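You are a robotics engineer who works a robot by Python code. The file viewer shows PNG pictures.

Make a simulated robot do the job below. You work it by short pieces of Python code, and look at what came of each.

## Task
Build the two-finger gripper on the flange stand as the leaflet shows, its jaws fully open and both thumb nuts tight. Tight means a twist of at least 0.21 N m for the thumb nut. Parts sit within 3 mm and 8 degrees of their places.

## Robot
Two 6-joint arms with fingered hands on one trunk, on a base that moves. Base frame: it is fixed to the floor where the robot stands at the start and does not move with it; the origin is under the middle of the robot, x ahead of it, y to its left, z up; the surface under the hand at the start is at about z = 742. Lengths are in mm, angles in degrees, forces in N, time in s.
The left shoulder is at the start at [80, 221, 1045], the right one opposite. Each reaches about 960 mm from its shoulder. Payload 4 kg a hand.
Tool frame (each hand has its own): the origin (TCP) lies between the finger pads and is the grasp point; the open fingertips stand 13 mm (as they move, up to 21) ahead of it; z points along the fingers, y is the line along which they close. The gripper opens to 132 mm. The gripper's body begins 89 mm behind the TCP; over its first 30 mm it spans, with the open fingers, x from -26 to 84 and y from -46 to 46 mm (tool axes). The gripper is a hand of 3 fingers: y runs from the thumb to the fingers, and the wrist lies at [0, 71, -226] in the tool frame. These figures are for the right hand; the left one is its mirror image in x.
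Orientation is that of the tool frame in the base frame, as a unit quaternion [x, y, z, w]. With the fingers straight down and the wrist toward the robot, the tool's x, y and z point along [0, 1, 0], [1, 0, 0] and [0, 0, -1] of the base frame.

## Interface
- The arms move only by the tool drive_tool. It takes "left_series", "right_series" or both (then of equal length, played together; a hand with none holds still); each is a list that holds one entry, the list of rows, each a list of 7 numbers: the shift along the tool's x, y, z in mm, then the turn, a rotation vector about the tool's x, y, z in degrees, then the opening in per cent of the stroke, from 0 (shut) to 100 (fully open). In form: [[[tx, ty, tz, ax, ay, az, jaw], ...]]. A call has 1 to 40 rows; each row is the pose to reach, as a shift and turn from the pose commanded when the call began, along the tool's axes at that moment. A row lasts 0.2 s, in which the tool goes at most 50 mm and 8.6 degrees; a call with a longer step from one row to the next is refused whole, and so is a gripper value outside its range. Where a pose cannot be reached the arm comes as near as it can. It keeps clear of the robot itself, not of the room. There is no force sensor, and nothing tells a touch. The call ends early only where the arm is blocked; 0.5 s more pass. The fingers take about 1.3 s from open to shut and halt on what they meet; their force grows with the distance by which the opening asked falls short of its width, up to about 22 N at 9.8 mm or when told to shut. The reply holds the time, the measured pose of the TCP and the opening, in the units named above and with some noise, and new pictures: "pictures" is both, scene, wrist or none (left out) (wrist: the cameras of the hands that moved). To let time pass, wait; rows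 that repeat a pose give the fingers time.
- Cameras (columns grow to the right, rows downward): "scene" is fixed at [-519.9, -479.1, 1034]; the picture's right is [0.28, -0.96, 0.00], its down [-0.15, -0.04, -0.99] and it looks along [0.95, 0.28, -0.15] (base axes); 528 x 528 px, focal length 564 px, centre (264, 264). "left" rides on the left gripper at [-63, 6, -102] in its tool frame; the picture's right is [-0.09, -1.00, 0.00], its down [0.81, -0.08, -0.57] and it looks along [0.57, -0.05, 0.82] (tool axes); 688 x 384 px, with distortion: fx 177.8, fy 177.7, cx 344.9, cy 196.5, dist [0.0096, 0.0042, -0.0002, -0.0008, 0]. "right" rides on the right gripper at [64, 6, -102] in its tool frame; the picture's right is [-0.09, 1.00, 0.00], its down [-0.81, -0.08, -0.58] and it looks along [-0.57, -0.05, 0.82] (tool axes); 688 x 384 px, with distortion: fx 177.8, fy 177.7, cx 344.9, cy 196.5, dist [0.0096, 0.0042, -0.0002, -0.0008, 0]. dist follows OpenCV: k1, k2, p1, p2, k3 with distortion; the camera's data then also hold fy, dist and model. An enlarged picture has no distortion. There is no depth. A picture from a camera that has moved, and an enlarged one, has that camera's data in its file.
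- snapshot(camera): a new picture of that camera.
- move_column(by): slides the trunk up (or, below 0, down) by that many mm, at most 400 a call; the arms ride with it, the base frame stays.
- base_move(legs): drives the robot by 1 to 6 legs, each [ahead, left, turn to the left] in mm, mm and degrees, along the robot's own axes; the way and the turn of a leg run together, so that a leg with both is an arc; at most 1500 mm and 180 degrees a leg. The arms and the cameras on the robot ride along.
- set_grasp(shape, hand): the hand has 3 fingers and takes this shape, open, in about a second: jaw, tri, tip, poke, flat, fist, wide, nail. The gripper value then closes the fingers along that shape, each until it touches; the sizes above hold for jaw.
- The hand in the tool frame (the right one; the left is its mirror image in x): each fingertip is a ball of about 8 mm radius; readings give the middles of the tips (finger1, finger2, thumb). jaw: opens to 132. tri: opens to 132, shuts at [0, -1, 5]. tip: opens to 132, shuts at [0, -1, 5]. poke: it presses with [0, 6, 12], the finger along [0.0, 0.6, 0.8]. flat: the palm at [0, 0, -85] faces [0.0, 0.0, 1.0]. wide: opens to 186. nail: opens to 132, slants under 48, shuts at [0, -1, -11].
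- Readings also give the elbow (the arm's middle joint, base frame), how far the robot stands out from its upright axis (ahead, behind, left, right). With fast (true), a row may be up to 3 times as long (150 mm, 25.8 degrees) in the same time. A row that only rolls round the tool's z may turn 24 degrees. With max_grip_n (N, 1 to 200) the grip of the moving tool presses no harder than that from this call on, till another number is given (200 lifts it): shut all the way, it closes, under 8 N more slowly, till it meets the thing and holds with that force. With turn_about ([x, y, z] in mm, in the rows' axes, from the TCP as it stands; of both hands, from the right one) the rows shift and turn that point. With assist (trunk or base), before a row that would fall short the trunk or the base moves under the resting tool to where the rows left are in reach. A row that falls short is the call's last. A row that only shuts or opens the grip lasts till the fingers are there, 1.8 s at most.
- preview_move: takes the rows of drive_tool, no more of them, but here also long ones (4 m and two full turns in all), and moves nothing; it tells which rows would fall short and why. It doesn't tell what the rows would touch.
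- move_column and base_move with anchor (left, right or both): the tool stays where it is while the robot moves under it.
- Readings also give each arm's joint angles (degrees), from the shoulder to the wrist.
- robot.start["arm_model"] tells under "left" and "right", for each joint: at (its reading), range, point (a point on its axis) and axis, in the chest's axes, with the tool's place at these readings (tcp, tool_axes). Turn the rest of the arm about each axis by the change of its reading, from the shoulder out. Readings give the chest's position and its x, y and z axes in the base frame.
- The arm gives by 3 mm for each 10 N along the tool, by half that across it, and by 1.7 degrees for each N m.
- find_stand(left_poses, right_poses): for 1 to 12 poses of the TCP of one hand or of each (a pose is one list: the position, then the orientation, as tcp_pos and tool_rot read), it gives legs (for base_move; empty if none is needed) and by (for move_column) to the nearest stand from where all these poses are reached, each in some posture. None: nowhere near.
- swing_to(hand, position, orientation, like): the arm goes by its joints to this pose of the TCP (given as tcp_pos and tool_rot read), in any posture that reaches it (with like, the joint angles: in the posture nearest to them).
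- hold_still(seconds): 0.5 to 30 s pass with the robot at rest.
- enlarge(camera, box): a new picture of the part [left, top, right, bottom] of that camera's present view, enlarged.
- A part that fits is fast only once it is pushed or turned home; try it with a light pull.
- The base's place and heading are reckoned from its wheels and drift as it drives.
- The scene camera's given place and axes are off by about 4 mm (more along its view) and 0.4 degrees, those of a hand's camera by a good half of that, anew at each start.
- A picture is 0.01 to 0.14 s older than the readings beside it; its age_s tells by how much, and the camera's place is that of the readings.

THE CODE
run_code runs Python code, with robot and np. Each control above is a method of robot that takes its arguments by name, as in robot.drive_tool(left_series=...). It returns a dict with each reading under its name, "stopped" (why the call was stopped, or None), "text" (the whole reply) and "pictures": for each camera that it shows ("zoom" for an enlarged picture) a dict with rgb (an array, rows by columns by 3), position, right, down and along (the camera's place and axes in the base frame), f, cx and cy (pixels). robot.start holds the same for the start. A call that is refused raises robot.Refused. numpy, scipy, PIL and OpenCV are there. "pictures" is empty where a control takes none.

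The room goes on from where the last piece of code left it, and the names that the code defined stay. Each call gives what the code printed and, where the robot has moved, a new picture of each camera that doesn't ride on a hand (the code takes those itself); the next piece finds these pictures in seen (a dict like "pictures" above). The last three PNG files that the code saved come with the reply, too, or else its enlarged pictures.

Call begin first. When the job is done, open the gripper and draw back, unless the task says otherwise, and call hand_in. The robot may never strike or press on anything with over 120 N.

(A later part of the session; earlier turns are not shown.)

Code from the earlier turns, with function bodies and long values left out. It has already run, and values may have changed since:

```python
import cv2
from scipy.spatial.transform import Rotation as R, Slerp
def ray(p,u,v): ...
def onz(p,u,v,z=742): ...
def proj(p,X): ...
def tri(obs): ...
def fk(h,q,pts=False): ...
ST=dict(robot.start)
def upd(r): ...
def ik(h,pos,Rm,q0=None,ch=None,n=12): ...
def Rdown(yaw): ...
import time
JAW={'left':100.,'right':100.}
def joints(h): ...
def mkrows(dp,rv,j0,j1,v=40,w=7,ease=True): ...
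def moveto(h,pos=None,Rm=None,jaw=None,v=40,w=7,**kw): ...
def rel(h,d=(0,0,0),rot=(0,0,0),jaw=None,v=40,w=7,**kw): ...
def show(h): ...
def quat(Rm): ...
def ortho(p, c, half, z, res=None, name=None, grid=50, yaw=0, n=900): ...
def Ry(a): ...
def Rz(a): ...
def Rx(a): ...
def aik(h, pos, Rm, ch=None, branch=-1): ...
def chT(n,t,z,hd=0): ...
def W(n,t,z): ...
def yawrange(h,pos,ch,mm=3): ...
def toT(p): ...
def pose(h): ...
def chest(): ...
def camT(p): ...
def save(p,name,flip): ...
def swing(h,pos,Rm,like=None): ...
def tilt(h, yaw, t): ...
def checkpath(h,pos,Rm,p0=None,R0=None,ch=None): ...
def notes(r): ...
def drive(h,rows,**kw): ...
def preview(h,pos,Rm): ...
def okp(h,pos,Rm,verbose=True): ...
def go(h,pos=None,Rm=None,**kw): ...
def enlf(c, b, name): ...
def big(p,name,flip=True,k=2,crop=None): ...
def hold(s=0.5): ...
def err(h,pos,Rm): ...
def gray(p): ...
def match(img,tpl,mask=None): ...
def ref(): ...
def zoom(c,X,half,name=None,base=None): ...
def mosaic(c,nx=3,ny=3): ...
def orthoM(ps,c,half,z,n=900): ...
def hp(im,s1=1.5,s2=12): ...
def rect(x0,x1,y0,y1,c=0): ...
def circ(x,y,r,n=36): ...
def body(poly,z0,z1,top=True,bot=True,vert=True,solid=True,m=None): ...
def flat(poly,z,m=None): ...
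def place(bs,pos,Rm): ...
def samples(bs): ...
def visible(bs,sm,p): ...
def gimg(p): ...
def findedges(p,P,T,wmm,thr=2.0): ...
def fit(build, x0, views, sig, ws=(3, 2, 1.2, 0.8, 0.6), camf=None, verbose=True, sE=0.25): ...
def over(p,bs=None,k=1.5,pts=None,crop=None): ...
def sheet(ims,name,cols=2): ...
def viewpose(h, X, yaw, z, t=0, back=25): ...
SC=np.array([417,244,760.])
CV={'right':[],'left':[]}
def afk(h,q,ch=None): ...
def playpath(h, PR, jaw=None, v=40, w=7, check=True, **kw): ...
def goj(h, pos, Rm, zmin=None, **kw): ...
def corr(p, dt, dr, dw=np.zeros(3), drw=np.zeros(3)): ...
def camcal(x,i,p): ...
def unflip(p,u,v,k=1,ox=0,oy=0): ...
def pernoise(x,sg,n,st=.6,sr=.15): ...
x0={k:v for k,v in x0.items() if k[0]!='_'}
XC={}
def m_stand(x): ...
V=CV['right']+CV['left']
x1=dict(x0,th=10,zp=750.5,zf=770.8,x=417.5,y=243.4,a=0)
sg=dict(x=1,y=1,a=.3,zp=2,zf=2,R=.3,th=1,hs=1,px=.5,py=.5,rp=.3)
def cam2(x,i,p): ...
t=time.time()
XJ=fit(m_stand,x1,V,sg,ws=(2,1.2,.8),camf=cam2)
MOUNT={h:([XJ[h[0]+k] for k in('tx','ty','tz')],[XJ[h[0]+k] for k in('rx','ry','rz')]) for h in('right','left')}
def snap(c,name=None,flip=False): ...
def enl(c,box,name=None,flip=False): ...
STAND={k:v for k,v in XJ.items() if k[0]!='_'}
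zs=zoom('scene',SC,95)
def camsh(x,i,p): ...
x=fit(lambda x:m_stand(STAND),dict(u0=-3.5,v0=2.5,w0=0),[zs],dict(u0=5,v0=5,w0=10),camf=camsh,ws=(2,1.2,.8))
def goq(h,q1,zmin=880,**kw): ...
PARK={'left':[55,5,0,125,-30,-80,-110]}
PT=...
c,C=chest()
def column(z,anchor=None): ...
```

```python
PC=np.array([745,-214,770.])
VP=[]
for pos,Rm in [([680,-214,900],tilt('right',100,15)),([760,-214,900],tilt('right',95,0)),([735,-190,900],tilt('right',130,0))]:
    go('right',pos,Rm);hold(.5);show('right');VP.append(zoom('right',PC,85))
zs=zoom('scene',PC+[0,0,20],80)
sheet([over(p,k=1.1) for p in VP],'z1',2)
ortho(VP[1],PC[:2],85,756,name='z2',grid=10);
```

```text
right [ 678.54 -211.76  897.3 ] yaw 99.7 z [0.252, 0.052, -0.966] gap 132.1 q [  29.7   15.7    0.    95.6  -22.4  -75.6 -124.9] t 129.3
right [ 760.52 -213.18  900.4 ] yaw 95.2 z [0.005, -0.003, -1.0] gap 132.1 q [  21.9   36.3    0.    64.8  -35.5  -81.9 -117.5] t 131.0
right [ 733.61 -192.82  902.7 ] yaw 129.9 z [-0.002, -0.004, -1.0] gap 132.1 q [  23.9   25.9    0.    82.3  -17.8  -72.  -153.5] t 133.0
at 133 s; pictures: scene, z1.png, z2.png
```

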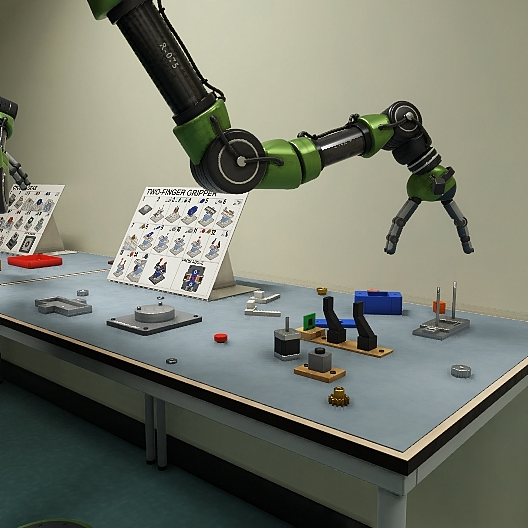

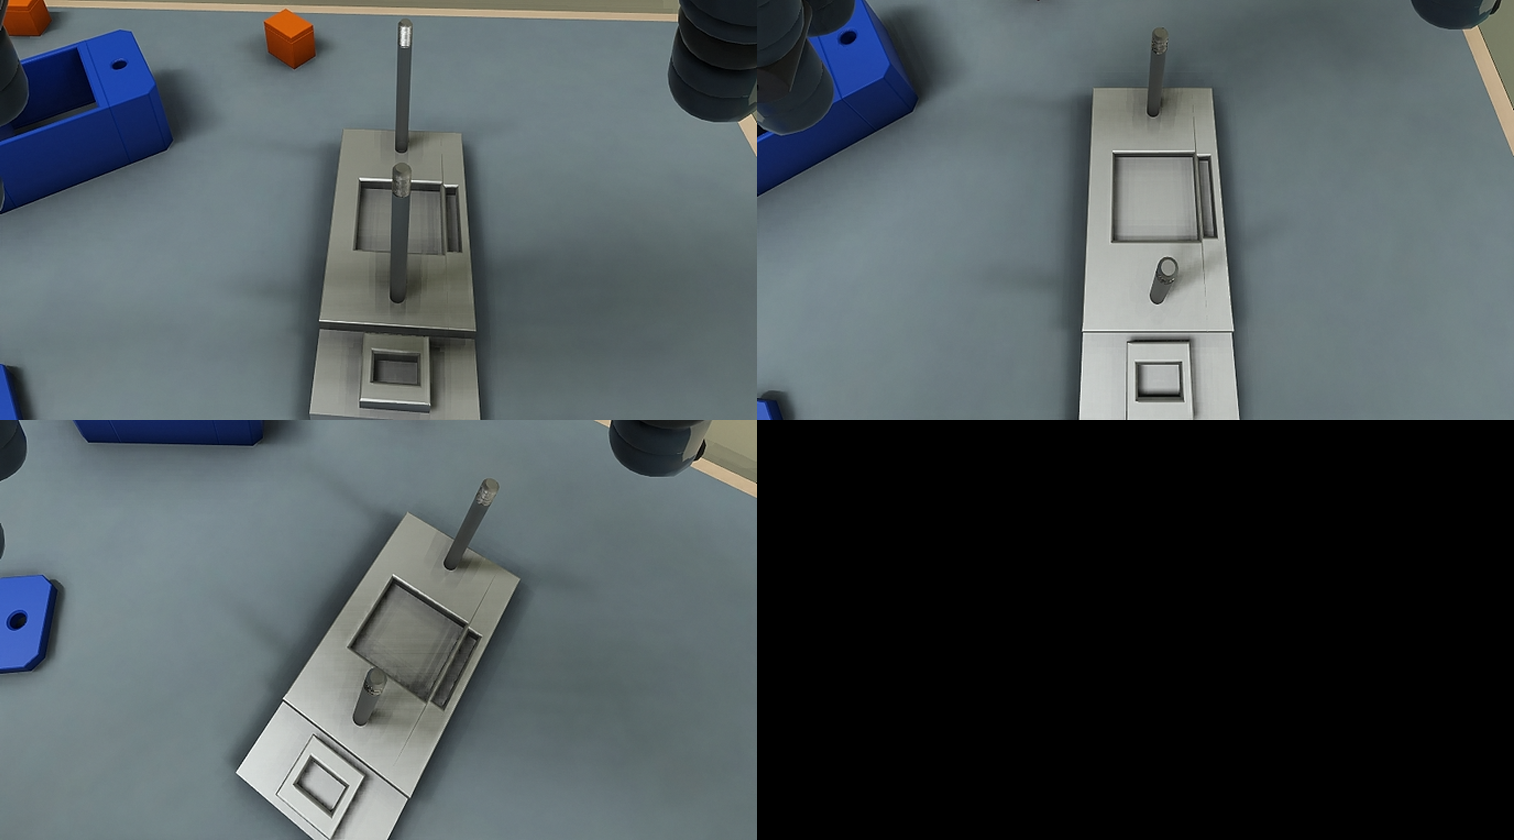

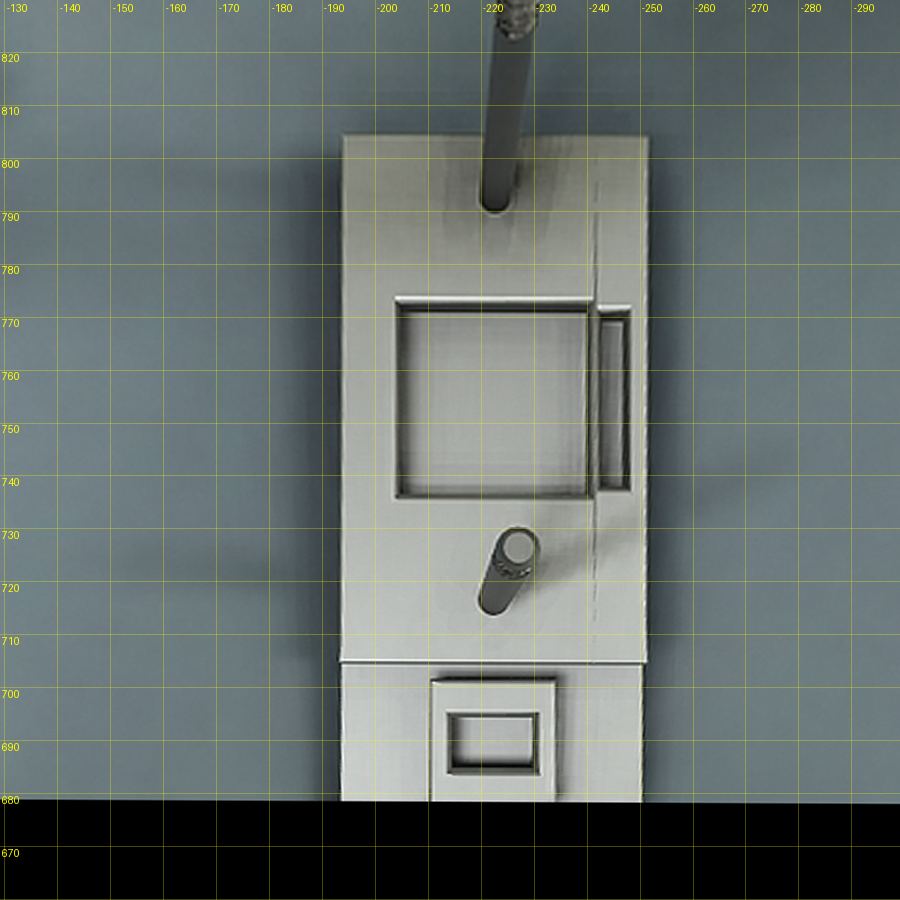

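```python
ZT=740.8
def b_plate(x):
    b=[body(rect(-x['Lm'],x['Lm'],-x['W']/2,x['W']/2),0,x['h']),body(rect(-x['Le'],-x['Lm'],-x['W']/2,x['W']/2),0,x['h0']),
       body(rect(x['cx']-x['cl'],x['cx']+x['cl'],-x['cw'],x['cw']),x['h0'],x['ch'],m=5),
       flat(rect(-x['pk'],x['pk'],-x['pk'],x['pk']),x['h'],m=8),flat(rect(-x['sl'],x['sl'],x['sy']-x['sw'],x['sy']+x['sw']),x['h'],m=6),
       flat(rect(x['cx']-x['il'],x['cx']+x['il'],-x['iw'],x['iw']),x['ch'],m=5)]
    for s in(1,-1): b.append(body(circ(s*x['rx_'],0,x['rr'],24),x['h'],x['rh'],top=False))
    return b
def placed(bf):
    return lambda x: place(bf(x),[x['x'],x['y'],x['z']],Rz(x['a'])@Ry(x.get('b',0))@Rx(x.get('c',0)))
m_plate=placed(b_plate)
def camn(x,i,p):
    return corr(p,[0,0,0],[0,0,0],np.array([x.get(f'_{i}{k}',0) for k in 'xyz']),np.array([x.get(f'_{i}{k}',0) for k in 'abc']))
def fitn(build,x0,views,sg,ws=(3,2,1.2,.8),verbose=True):
    x=dict(x0);sg=dict(sg)
    for i,p in enumerate(views):
        for k in 'xyz': x[f'_{i}{k}']=0;sg[f'_{i}{k}']=.6 if p['cam']!='scene' else 3
    return fit(build,x,views,sg,ws=ws,camf=camn,verbose=verbose)
def shown(build,x,views,name='z1',k=1.1,cols=2):
    sheet([over(camn(x,i,p),build(x),k=k*(1 if p['cam']!='scene' else .75)) for i,p in enumerate(views)],name,cols)
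def clean(x): return {k:v for k,v in x.items() if k[0]!='_'}
print(tri([unflip(VP[0],401,168,1.1),unflip(VP[1],1169,266,1.1,757),unflip(VP[2],377,674,1.1,0,420)]))
x=dict(x=754.7,y=-222.3,z=ZT,a=0,Lm=50,Le=80,W=58,h=15,h0=10,cx=-65,cl=11,cw=11.5,ch=15,pk=18.8,sl=17.5,sy=-22.7,sw=3,il=5.7,iw=8.6,rx_=38,rr=3,rh=95)
sg=dict(x=2,y=2,z=1,a=1,Lm=1,Le=3,W=1,h=2,h0=2,cx=1,cl=2,cw=1,ch=2,pk=.5,sl=.5,sy=.5,sw=.5,il=.5,iw=.5,rx_=.5,rr=.3)
XP=fitn(m_plate,x,VP+[zs],sg);shown(m_plate,XP,VP+[zs])
```

```text
(array([ 717.73, -222.73,  829.76]), [0.36, 0.07, 0.34])
fit {'x': (754.76, 0.44), 'y': (-223.01, 0.34), 'z': (740.94, 0.67), 'a': (-0.22, 0.06), 'Lm': (49.77, 0.18), 'Le': (80.37, 0.33), 'W': (58.09, 0.19), 'h': (13.61, 0.21), 'h0': (7.85, 0.23), 'cx': (-65.49, 0.22), 'cl': (11.69, 0.19), 'cw': (11.88, 0.13), 'ch': (15.61, 0.27), 'pk': (18.56, 0.12), 'sl': (17.12, 0.19), 'sy': (-22.78, 0.15), 'sw': (2.99, 0.13), 'il': (5.87, 0.14), 'iw': (8.61, 0.15), 'rx_': (38.13, 0.17), 'rr': (2.91, 0.07)} n [234, 224, 227, 299] med [0.12, 0.12, 0.12, 0.1]
at 133 s; pictures: z1.png
```

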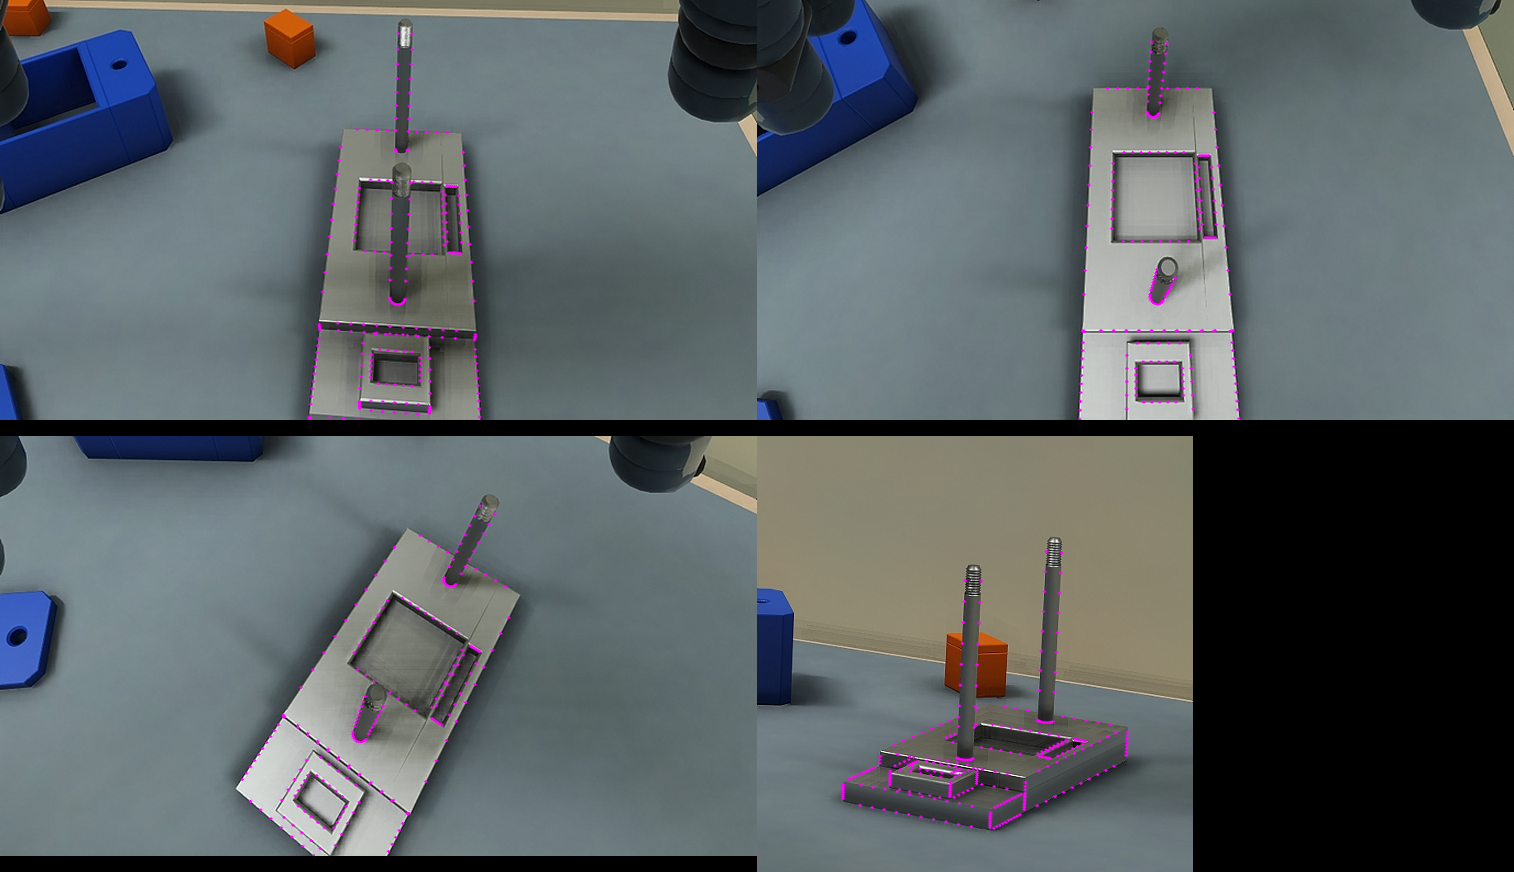

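```python
PLATE=clean(XP);PLATE.update(h=14,h0=8,ch=16,Lm=50,Le=80.4,W=58,rx_=38,rr=3,rh=89)
def grip(h,j,n=1,**kw): return drive(h,[[0,0,0,0,0,0,j]]*n,**kw)
def shape(h,s):
    r=upd(robot.set_grasp(shape=s,hand=h));JAW[h]=100.;return r
go('right',[700,-200,930],Rdown(110))
TIPS={}
ims=[]
for s in ['jaw','tri','tip','nail']:
    shape('right',s);TIPS[s]=[]
    for j in [100,80,60,45,35,25,15,8,0]:
        grip('right',j);TIPS[s].append((j,ST['right_finger_gap'],np.array(ST['right_fingertips'])))
        print(s,j,ST['right_finger_gap'],ST['right_fingertips'])
        if j==15: ims.append(over(zoom('scene',pose('right')[0]+[0,0,40],80),k=.6));ims.append(over(snap('right'),k=.8))
shape('right','jaw')
sheet(ims,'z1',4)
```

```text
jaw 100 132.1 [[11.9, 74.0, 5.2], [-12.0, 74.3, 5.3], [0.2, -75.1, 4.1]]
jaw 80 106.3 [[12.3, 58.7, 7.1], [-12.1, 58.6, 6.6], [0.5, -60.1, 4.7]]
jaw 60 78.3 [[12.1, 47.5, 5.4], [-11.9, 47.0, 4.6], [-0.5, -48.0, 4.2]]
jaw 45 58.5 [[12.3, 36.5, 5.1], [-11.8, 36.7, 4.9], [-0.4, -38.0, 3.8]]
jaw 35 46.7 [[12.0, 29.8, 5.4], [-12.0, 30.5, 5.3], [-0.5, -32.6, 4.2]]
jaw 25 32.1 [[12.1, 23.6, 5.5], [-13.2, 24.3, 6.4], [0.0, -24.7, 3.9]]
jaw 15 19.6 [[11.2, 18.0, 5.0], [-12.3, 17.6, 4.9], [-0.1, -18.7, 4.2]]
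jaw 8 11.4 [[12.3, 11.9, 4.8], [-11.7, 11.2, 5.3], [0.1, -12.9, 4.3]]
jaw 0 0.0 [[11.8, 1.8, 3.8], [-12.1, 1.0, 3.8], [0.0, -2.1, 3.1]]
tri 100 131.5 [[11.4, 73.6, 4.9], [-12.4, 75.0, 5.3], [0.5, -75.0, 4.5]]
tri 80 105.4 [[12.6, 56.7, 5.7], [-11.9, 56.5, 6.2], [0.1, -58.4, 5.3]]
tri 60 79.0 [[11.6, 47.6, 4.7], [-11.9, 47.0, 4.7], [-0.5, -48.7, 3.9]]
tri 45 59.0 [[12.5, 38.2, 4.9], [-11.3, 38.4, 4.8], [-0.6, -37.3, 4.1]]
tri 35 46.2 [[11.9, 31.5, 5.5], [-11.9, 31.1, 5.4], [0.5, -32.1, 3.8]]
tri 25 34.6 [[12.9, 24.8, 5.6], [-11.6, 25.1, 4.9], [-0.1, -25.5, 5.0]]
tri 15 18.7 [[11.3, 17.1, 5.4], [-12.4, 17.4, 4.7], [-0.2, -18.7, 3.6]]
tri 8 10.6 [[11.3, 13.5, 5.6], [-12.2, 13.4, 5.0], [-0.6, -13.0, 3.8]]
tri 0 0.0 [[12.2, 2.7, 4.4], [-11.8, 2.7, 3.6], [0.0, -1.1, 1.7]]
tip 100 131.8 [[11.9, 74.6, 4.4], [-12.6, 74.2, 5.5], [0.1, -74.6, 3.6]]
tip 80 106.8 [[12.1, 59.8, 5.5], [-12.4, 60.0, 6.4], [-0.1, -61.7, 5.5]]
tip 60 79.0 [[11.7, 47.4, 5.2], [-12.0, 47.3, 5.0], [0.0, -48.1, 4.1]]
tip 45 58.8 [[11.3, 36.9, 5.1], [-12.5, 37.3, 4.6], [0.2, -37.9, 4.3]]
tip 35 42.9 [[10.9, 28.6, 5.2], [-12.1, 27.8, 5.1], [-0.1, -28.5, 2.9]]
tip 25 33.1 [[12.1, 23.5, 5.1], [-12.5, 24.0, 4.6], [-1.2, -23.9, 4.5]]
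tip 15 20.9 [[12.4, 16.6, 4.8], [-11.5, 16.5, 4.9], [0.3, -18.0, 4.3]]
tip 8 9.9 [[12.6, 12.6, 5.0], [-11.6, 12.9, 4.6], [-0.4, -13.5, 3.5]]
tip 0 0.2 [[12.1, 1.5, 2.7], [-12.1, 2.3, 3.3], [0.1, -2.1, 0.5]]
nail 100 132.1 [[11.7, 74.0, 6.1], [-11.8, 73.5, 5.5], [-0.3, -75.2, 3.2]]
nail 80 106.2 [[11.9, 60.3, 6.1], [-12.7, 60.0, 6.3], [-1.0, -59.9, 5.5]]
nail 60 79.8 [[12.3, 48.2, 5.4], [-12.4, 47.6, 6.7], [-0.2, -48.1, 3.6]]
nail 45 59.7 [[12.3, 37.3, -3.2], [-12.3, 37.1, -2.7], [-0.6, -37.7, -3.9]]
nail 35 45.9 [[11.2, 30.2, -10.8], [-12.1, 29.7, -11.2], [0.3, -32.3, -12.0]]
nail 25 33.0 [[11.8, 24.2, -10.9], [-12.2, 23.6, -10.0], [0.2, -24.0, -12.6]]
nail 15 19.9 [[12.6, 17.8, -11.2], [-11.9, 16.8, -11.2], [-0.3, -17.5, -12.7]]
nail 8 11.3 [[12.0, 12.9, -11.2], [-11.1, 13.5, -11.3], [0.4, -14.0, -12.3]]
nail 0 0.1 [[11.9, 1.4, -13.5], [-12.3, 1.9, -13.7], [0.6, -1.4, -15.5]]
at 179 s; pictures: scene
```

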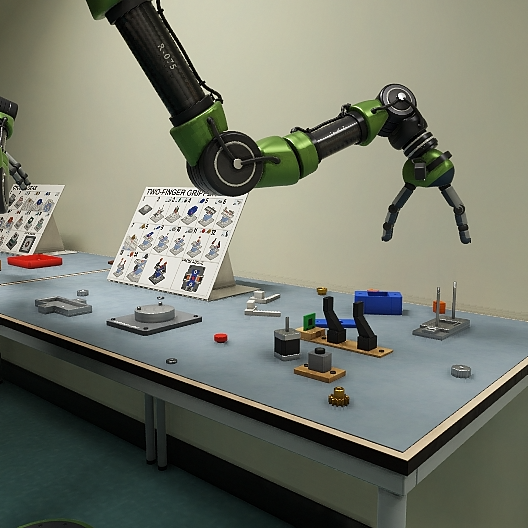

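View /workdir/runs/start0/z1.png

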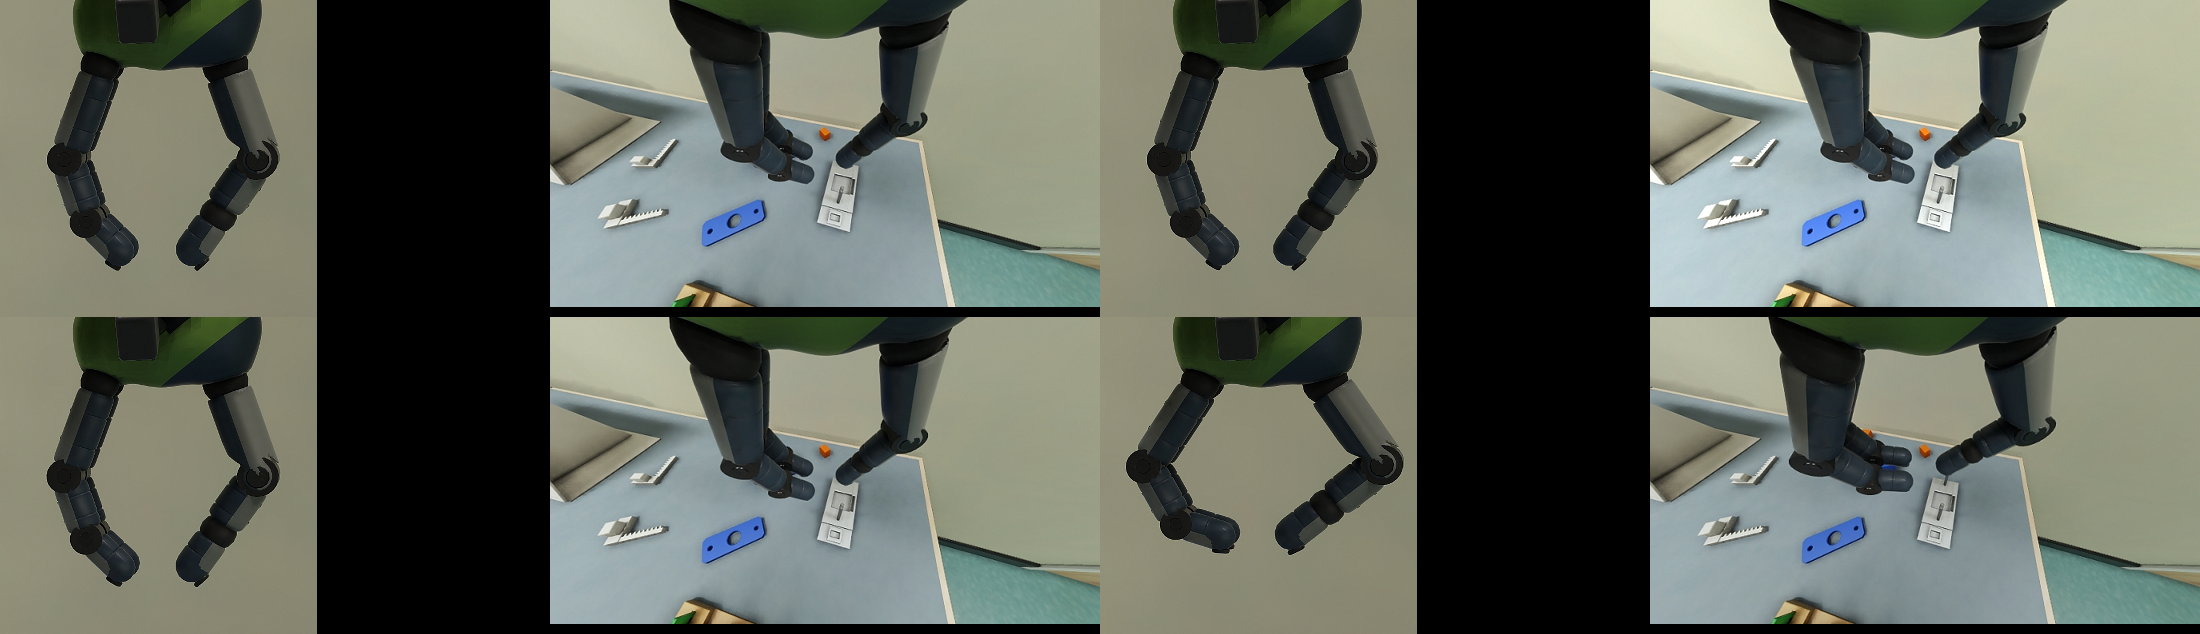

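```python
def jw(mm): return float(np.clip(mm/1.32,0,100))
def settle(h,pos,Rm,tol=1.0,n=3):
    for i in range(n):
        e,r=err(h,pos,Rm)
        if np.linalg.norm(e)<tol and np.linalg.norm(r)<.4: break
        p,Rc=pose(h);g=1 if np.linalg.norm(e)>3 else .7
        drive(h,mkrows(Rc.T@e*g,Rc.T@r*g,0,JAW[h]))
    return err(h,pos,Rm)
Rg=Rdown(90+PLATE['a']);pg=np.array([PLATE['x']-8,PLATE['y'],0])
go('right',pg+[0,0,880],Rg,jaw=jw(90));print(settle('right',pg+[0,0,880],Rg))
go('right',pg+[0,0,800],Rg,v=20);print(settle('right',pg+[0,0,800],Rg))
a=snap('right');z=zoom('scene',pg+[0,0,820],90)
sheet([over(a,m_plate(PLATE),k=1.2),over(z,k=1)],'z1')
```

```text
(array([-0.32, -1.92, -0.7 ]), array([ 0.02, -0.11,  0.18]))
(array([ 0.01,  0.75, -0.3 ]), array([-0.04, -0.36,  0.18]))
at 186 s; pictures: scene, z1.png
```

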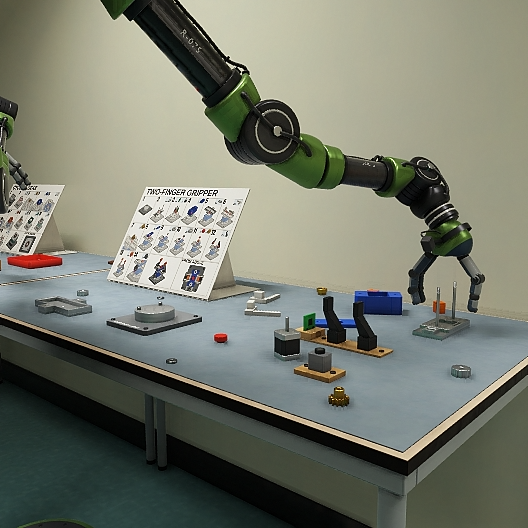

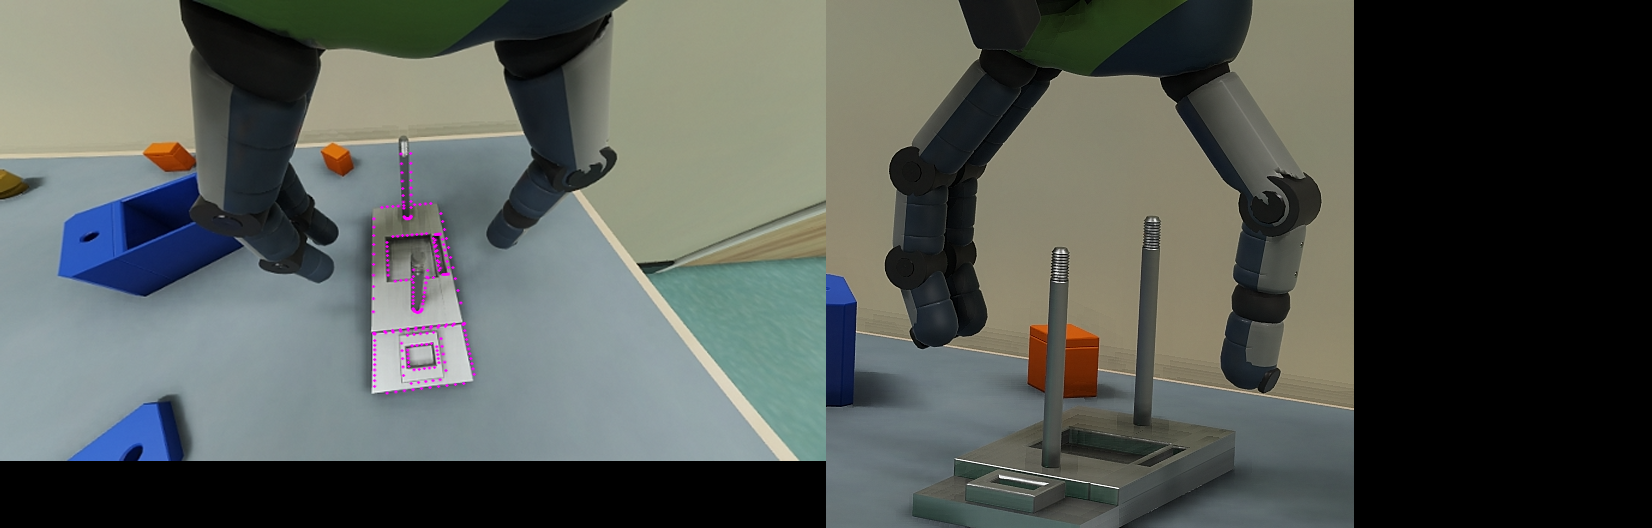

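```python
def locate(build,x0,views,keys=dict(x=3,y=3,z=2,a=1.5),ws=(2.5,1.5,1,.7),verbose=False):
    return fit(build,x0,views,keys,ws=ws,verbose=verbose)
def intool(h,x,tool=None):
    p,Rc=tool or pose(h);Rp=Rz(x['a'])@Ry(x.get('b',0))@Rx(x.get('c',0))
    return Rc.T@(np.array([x['x'],x['y'],x['z']])-p),Rc.T@Rp
rel('right',[0,0,-36],jaw=jw(80),v=12);zc=764
for i in range(8):
    v=zoom('right',pg+[0,0,755],65);x=locate(m_plate,PLATE,[v]);ft=np.array(ST['right_fingertips'])
    print(zc,pose('right')[0],'plate in tool',intool('right',x)[0],'tips z',ft[:,2],ST['right_finger_gap'])
    if i<7: rel('right',[0,0,-2]);zc-=2
    if pose('right')[0][2]-zc>2.5 and zc<756: print('touch',zc,pose('right')[0]);break
sheet([over(v,m_plate(x),k=1.2),over(zoom('scene',pg+[0,0,790],70),k=1)],'z1')
```

```text
764 [ 747.64 -222.81  765.  ] plate in tool [-7.96 -0.57 23.76] tips z [4.5 5.  4.9] 81.2
762 [ 747.5  -222.76  764.4 ] plate in tool [-9.27 -0.61 22.17] tips z [4.5 5.  4.9] 81.2
760 [ 747.   -223.09  760.5 ] plate in tool [-10.51   0.67  19.29] tips z [4.5 5.  4.9] 81.2
758 [ 747.1  -223.81  758.9 ] plate in tool [-8.6   0.72 16.91] tips z [4.5 5.  4.9] 81.2
756 [ 747.89 -224.34  756.3 ] plate in tool [-8.7   1.41 13.83] tips z [4.5 5.  4.9] 81.2
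754 [ 747.85 -224.02  756.1 ] plate in tool [-8.7   1.12 13.63] tips z [4.5 5.7 4.9] 81.1
touch 752 [ 747.24 -223.64  756.9 ]
at 192 s; pictures: scene, z1.png
```

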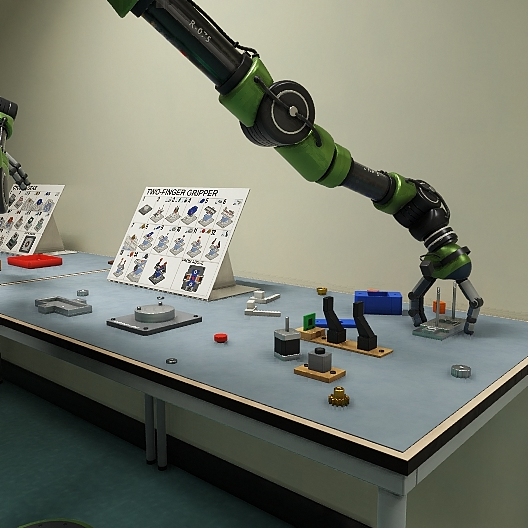

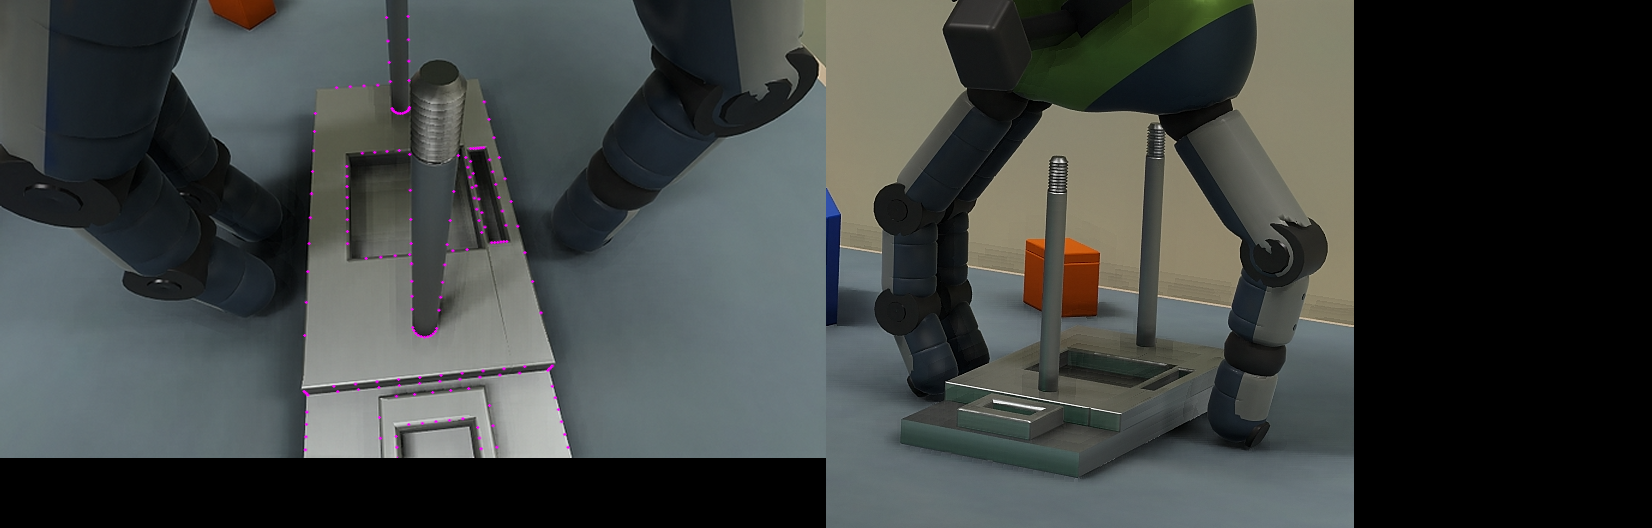

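```python
rel('right',[0,0.5,5.5]);show('right')
grip('right',jw(62));grip('right',0,2,max_grip_n=200);show('right');print(ST['right_fingertips'])
K6=dict(x=3,y=3,z=2,a=2,b=2,c=2)
v=zoom('right',pg+[0,0,755],65);x=locate(m_plate,dict(x,b=0,c=0),[v],K6,verbose=True);H0=intool('right',x);print(H0)
rel('right',[0,0,30],v=8)
def fromtool(h,x,Hd):
    p,Rc=pose(h);o=p+Rc@Hd[0];a,b,c=R.from_matrix(Rc@Hd[1]).as_euler('ZYX',degrees=True)
    return dict(x,x=o[0],y=o[1],z=o[2],a=a,b=b,c=c)
v=zoom('right',pose('right')[0],65);x=locate(m_plate,fromtool('right',x,H0),[v],K6,verbose=True);H0=intool('right',x);print(H0,ST['right_finger_gap'])
sheet([over(v,m_plate(x),k=1.2),over(zoom('scene',pg+[0,0,810],80),k=1)],'z1')
```

```text
right [ 746.   -222.34  757.9 ] yaw 89.5 z [-0.009, 0.004, -1.0] gap 79.1 q [ 23.1  42.4   0.   29.5 -42.3 -62.3 -95.2] t 192.9
right [ 746.02 -222.87  757.6 ] yaw 89.5 z [-0.009, 0.004, -1.0] gap 52.7 q [ 23.1  42.4   0.   29.4 -42.3 -62.2 -95.2] t 194.9
[[12.0, 34.7, 4.5], [-12.2, 34.3, 4.7], [0.3, -35.6, 3.2]]
fit {'x': (755.24, 0.26), 'y': (-222.88, 0.15), 'z': (742.23, 0.39), 'a': (-0.23, 0.15), 'b': (0.25, 0.45), 'c': (0.23, 0.29)} n [177] med [0.1]
(array([-9.35,  0.01, 15.28]), array([[-1.,  0.,  0.],
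       [ 0.,  1.,  0.],
       [-0.,  0., -1.]]))
fit {'x': (755.76, 0.28), 'y': (-222.82, 0.15), 'z': (770.86, 0.42), 'a': (-0.29, 0.15), 'b': (0.49, 0.47), 'c': (-0.14, 0.27)} n [176] med [0.11]
(array([-10.35,  -0.7 ,  16.05]), array([[-1.  ,  0.  ,  0.  ],
       [ 0.  ,  1.  ,  0.01],
       [-0.  ,  0.01, -1.  ]])) 52.5
at 196 s; pictures: scene, z1.png
```

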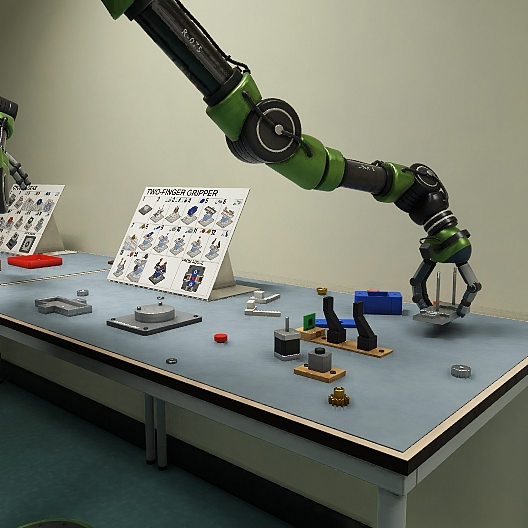

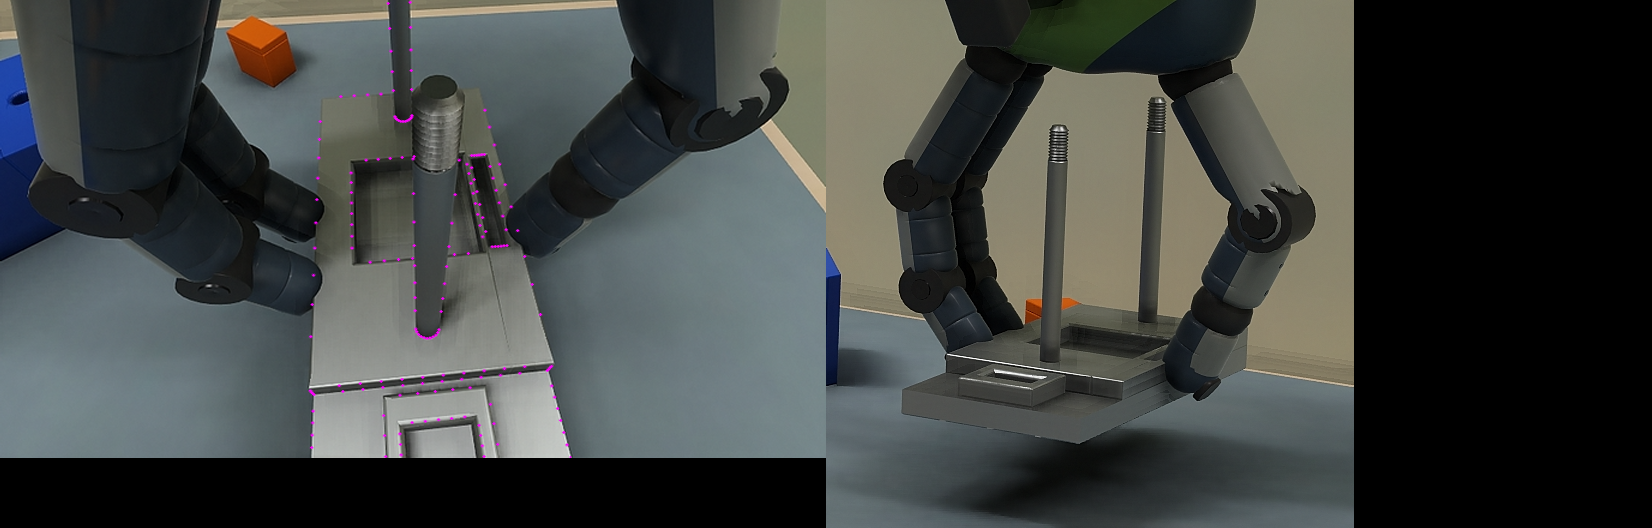

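```python
go('right',[745,-222,890],v=20);go('right',[620,-150,890],v=25)
column(1577);show('right')
go('right',[520,60,920],Rdown(90),v=25)
go('right',[408,243,840],Rdown(90),v=25);show('right')
def campose(h,C,X,off=0):
    # tool pose with the camera at C; X is seen 'off' degrees nearer (lower in the flipped picture) than the axis
    d=np.array(X,float)-C;hd=np.degrees(np.arctan2(d[1],d[0]));dep=np.degrees(np.arctan2(-d[2],np.hypot(d[0],d[1])))
    s=1 if h=='right' else -1
    Rm=tilt(h,hd+90*s,55-dep+off)
    return np.array(C,float)-Rm@np.array([64*s,6,-102]),Rm
for C,off in [([417,520,860],0),([417,520,900],-15),([460,520,880],-10),([380,520,880],-10),([417,480,900],0)]:
    p,Rm=campose('left',np.array(C,float),[417,243,780],off);print(C,off,p,Rm[:,2],aik('left',p,Rm))
```

```text
right [ 620.58 -151.85 1085.5 ] yaw 89.5 z [-0.009, 0.004, -1.0] gap 52.4 q [  20.8   12.8    0.    99.4  -37.4  -95.2 -119.4] t 202.7
right [409.   242.35 841.3 ] yaw 90.0 z [0.0, -0.002, -1.0] gap 52.5 q [ -47.9   -6.1    0.    79.9  -26.2 -104.3  -41.2] t 209.2
[417, 520, 860] 0 [423.   406.15 820.79] [ 0.   -0.63 -0.78] (array([  9.96, -22.24,   0.  ,  79.33,  71.1 , -38.43, 132.36]), np.float64(39.639403113195186), array([  89.97,  499.78, 1213.74]))
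[417, 520, 900] -15 [423.   429.56 820.5 ] [ 0.   -0.29 -0.96] (array([  -9.34,  -26.09,    0.  ,   89.82,   17.73,  -22.16, -178.93]), np.float64(-6.933607037385997), array([  65.74,  539.02, 1221.66]))
[460, 520, 880] -10 [450.35 418.75 815.25] [-0.07 -0.42 -0.9 ] (array([  1.37, -19.1 ,   0.  ,  81.97,  51.3 , -34.34, 142.47]), np.float64(29.531437678830827), array([ 108.22,  516.18, 1208.45]))
[380, 520, 880] -10 [399.38 420.22 815.15] [ 0.06 -0.42 -0.9 ] (array([ -6.14, -29.25,   0.  ,  87.82,  37.22, -16.21, 170.66]), np.float64(1.3383785189020614), array([  45.63,  533.74, 1229.39]))
[417, 480, 900] 0 [423.   375.45 840.25] [ 0.   -0.47 -0.88] (array([-13.54, -25.99,   0.  ,  90.25,  34.41, -21.19, 176.06]), np.float64(-4.063992148099345), array([  68.16,  548.22, 1221.42]))
at 209 s; pictures: scene
```

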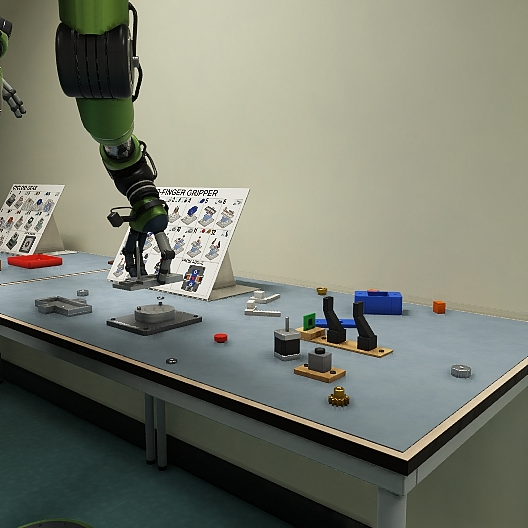

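```python
A0=np.array([STAND['x'],STAND['y'],STAND['zf']]);AA=STAND['a']
def measure(build,x,static,views,keys=K6,ws=(3,2,1.2,.8,.6),verbose=True,st=1.2):
    x=clean(x);sg=dict(keys)
    for i,p in enumerate(views):
        for k in 'xyz': x[f'_{i}{k}']=0;sg[f'_{i}{k}']=st
        if p['cam']!='scene':
            for k in 'abc': x[f'_{i}{k}']=0;sg[f'_{i}{k}']=.15
    f=lambda y: build(y)+static
    x=fit(f,x,views,sg,ws=ws,camf=camn,verbose=verbose)
    if verbose: print('  cam shifts',[np.array([x[f'_{i}{k}'] for k in 'xyz']) for i in range(len(views))])
    return x,f
def tipmask(p,h='right',r=10):
    # hide the fingers of hand h from the edge search
    t,Rc=pose(h);ft=np.array(ST[h+'_fingertips'],float);m=np.ones(p['rgb'].shape[:2],np.uint8)
    for q in ft:
        s=np.sign(q[1]) if abs(q[1])>3 else (1 if abs(q[0])>5 else -1);base=np.array([q[0],s*26,-88]);d=q-base;L=np.linalg.norm(d)
        kn=base+d*.48+np.array([0,s*d[2],-s*d[1]])/L*np.sqrt(max(0,52**2-(L*.48)**2))
        for a,b in((q,kn),(kn,base)):
            for u in np.linspace(0,1,14):
                X=t+Rc@(a+(b-a)*u);D=(X-p['position'])@p['along']
                if D>15:
                    c=proj(p,X)[0]
                    if np.abs(c).max()<5000: cv2.circle(m,(int(c[0]),int(c[1])),int((r if a is q and u<.2 else r+3)*p['f']/D),0,-1)
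    p['mask']=m>0;return p
def tgt_tcp(h,Hd,pos,a):
    Rt=Rz(a)@Hd[1].T;return np.array(pos,float)-Rt@Hd[0],Rt
v=zoom('right',pose('right')[0],65);x=locate(m_plate,fromtool('right',x,H0),[v],K6,verbose=True);H0=intool('right',x);print(H0)
p,Rt=tgt_tcp('right',H0,A0+[0,0,16],AA);go('right',p,Rt,v=15);hold(.5)
vs=[tipmask(zoom('right',A0+[-20,0,0],85)),tipmask(zoom('scene',A0+[0,0,25],90))]
x,f=measure(m_plate,fromtool('right',x,H0),m_stand(STAND),vs);shown(f,x,vs,k=1.3)
print('offset',np.array([x['x'],x['y'],x['z']])-A0)
```

```text
fit {'x': (419.4, 0.25), 'y': (243.32, 0.15), 'z': (823.89, 0.38), 'a': (0.07, 0.15), 'b': (-0.12, 0.42), 'c': (-0.42, 0.25)} n [177] med [0.08]
(array([-10.4 ,   1.01,  17.41]), array([[-1.  ,  0.  ,  0.  ],
       [ 0.  ,  1.  ,  0.01],
       [-0.  ,  0.01, -1.  ]]))
fit {'x': (416.84, 0.21), 'y': (243.24, 0.25), 'z': (784.57, 0.17), 'a': (-0.02, 0.17), 'b': (-0.83, 0.13), 'c': (0.42, 0.24)} n [321, 396] med [0.16, 0.14]
  cam shifts [array([-0.63, -0.15, -1.45]), array([-0.17, -0.25,  0.04])]
offset [-0.86 -0.16 14.03]
at 211 s; pictures: scene, z1.png
```

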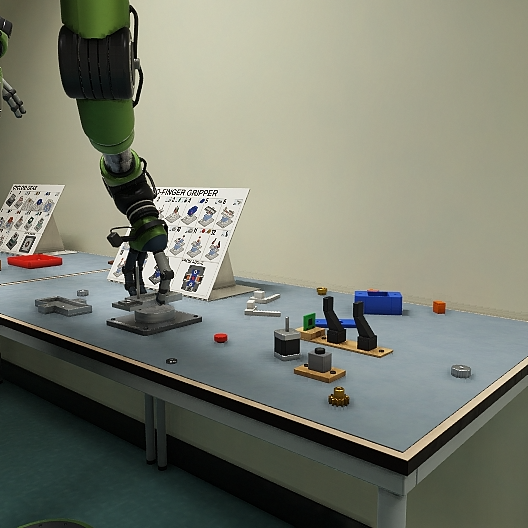

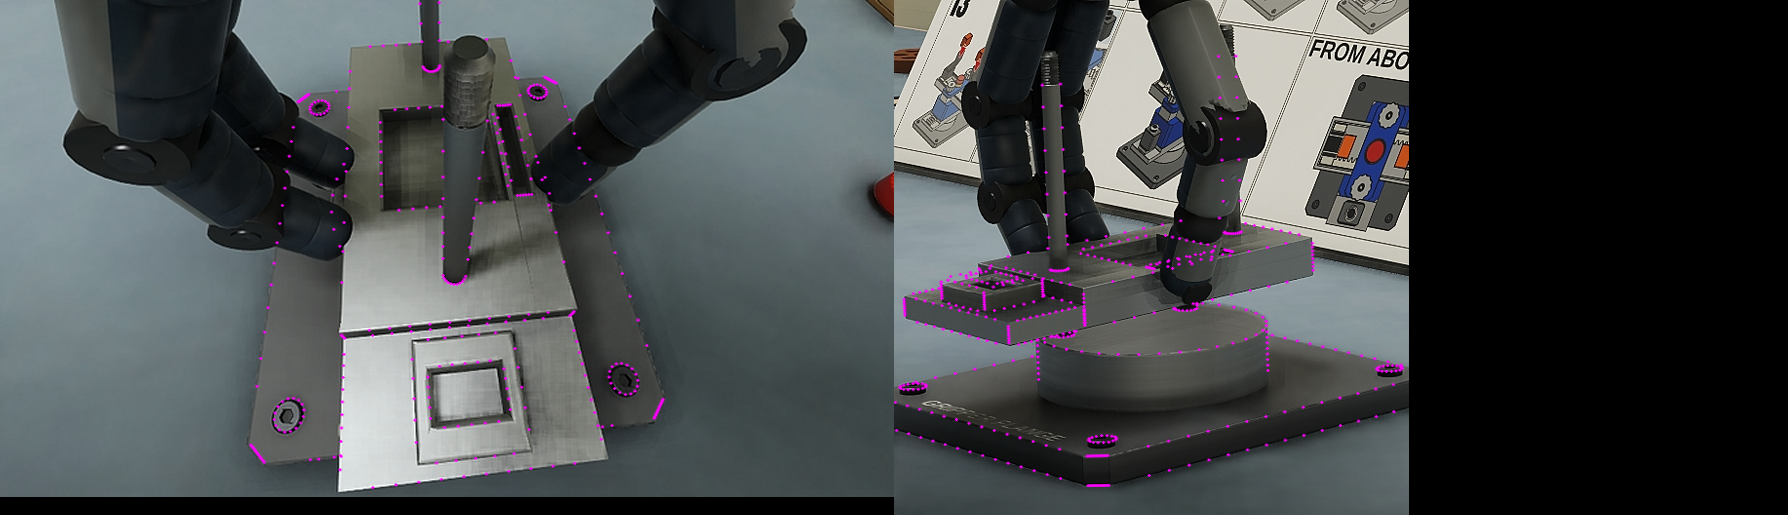

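```python
def correct(h,x,pos,a,rot=True,v=8,pivot=None,g=1):
    cur=np.array([x['x'],x['y'],x['z']]);Rp=Rz(x['a'])@Ry(x.get('b',0))@Rx(x.get('c',0))
    Q=Rz(a)@Rp.T if rot else np.eye(3);rv=np.degrees(R.from_matrix(Q).as_rotvec())*g;Q=R.from_rotvec(np.radians(rv)).as_matrix()
    p,_=pose(h);d=np.array(pos,float)-cur+(Q@(p-cur)-(p-cur))
    rel(h,d,rv,v=v)
    a_,b_,c_=R.from_matrix(Q@Rp).as_euler('ZYX',degrees=True)
    return dict(x,x=pos[0],y=pos[1],z=pos[2],a=a_,b=b_,c=c_)
def off(x,P=None): return np.array([x['x'],x['y'],x['z']])-(A0 if P is None else P),np.array([x['a'],x.get('b',0),x.get('c',0)])
def look2(h,build,x,static,X1,r1,X2,r2,keys=K6,ws=(2,1.2,.8,.6),verbose=False,extra=()):
    vs=[tipmask(zoom(h,X1,r1),h),tipmask(zoom('scene',X2,r2),h)]+[tipmask(zoom(*e),h) for e in extra]
    x,f=measure(build,x,static,vs,keys,ws,verbose);return x,f,vs
x=correct('right',x,A0+[0,0,9],AA)
x,f,vs=look2('right',m_plate,x,m_stand(STAND),A0+[-20,0,0],85,A0+[0,0,20],90);print(off(x))
x=correct('right',x,A0+[0,0,4],AA,rot=False,v=3)
x,f,vs=look2('right',m_plate,x,m_stand(STAND),A0+[-20,0,0],85,A0+[0,0,20],90);print(off(x))
shown(f,x,vs,k=1.3)
```

```text
(array([0.29, 0.91, 8.72]), array([-0.48, -0.16, -0.12]))
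(array([-0.51, -0.3 ,  4.26]), array([-0.32, -0.18, -0.22]))
at 213 s; pictures: scene, z1.png
```

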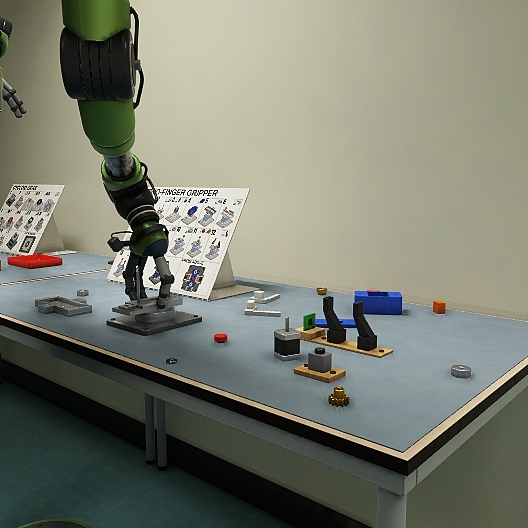

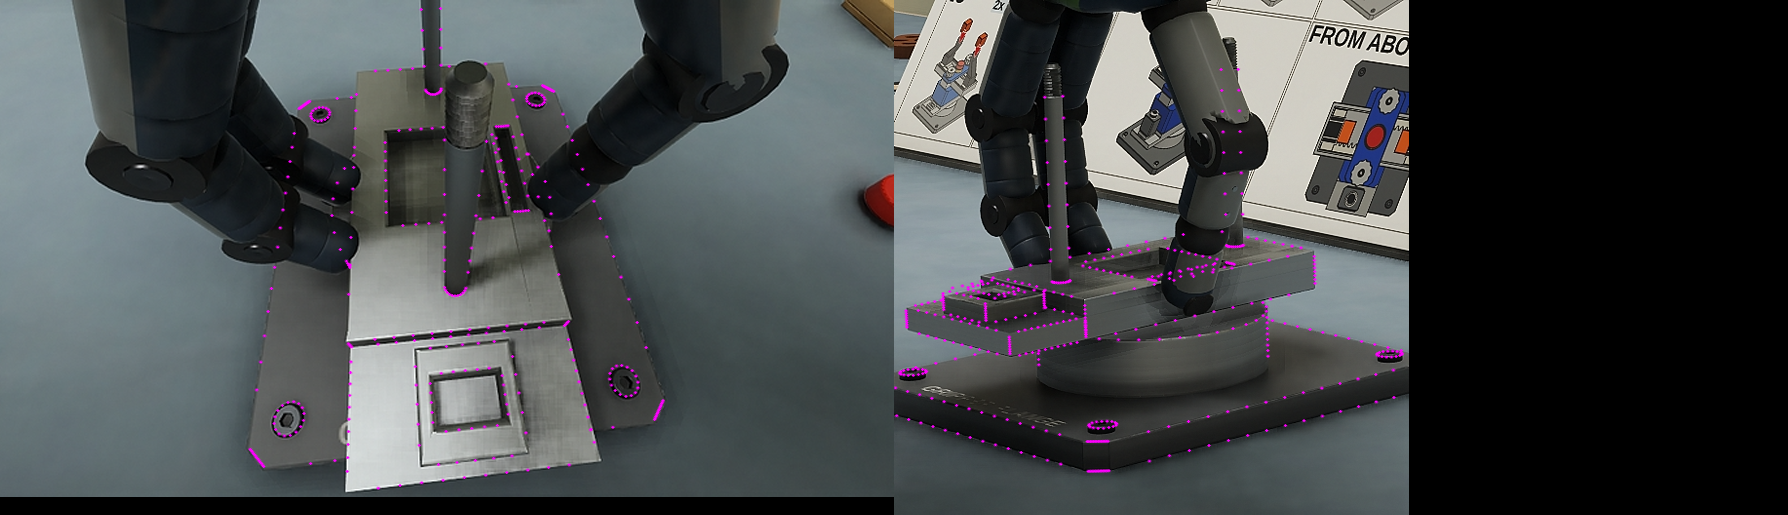

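```python
for dz in (-3,-3):
    rel('right',[0.1,0,dz],v=3);x['z']=max(A0[2],x['z']+dz)
    x,f,vs=look2('right',m_plate,x,m_stand(STAND),A0+[-20,0,0],85,A0+[0,0,20],90);print(off(x),pose('right')[0])
shown(f,x,vs,k=1.3)
```

```text
(array([-0.06, -0.64,  1.93]), array([-0.23, -0.15, -0.13])) [406.83 244.01 791.3 ]
(array([ 0.53, -0.03,  0.  ]), array([-0.22, -0.  ,  0.14])) [405.64 242.27 788.2 ]
at 214 s; pictures: scene, z1.png
```

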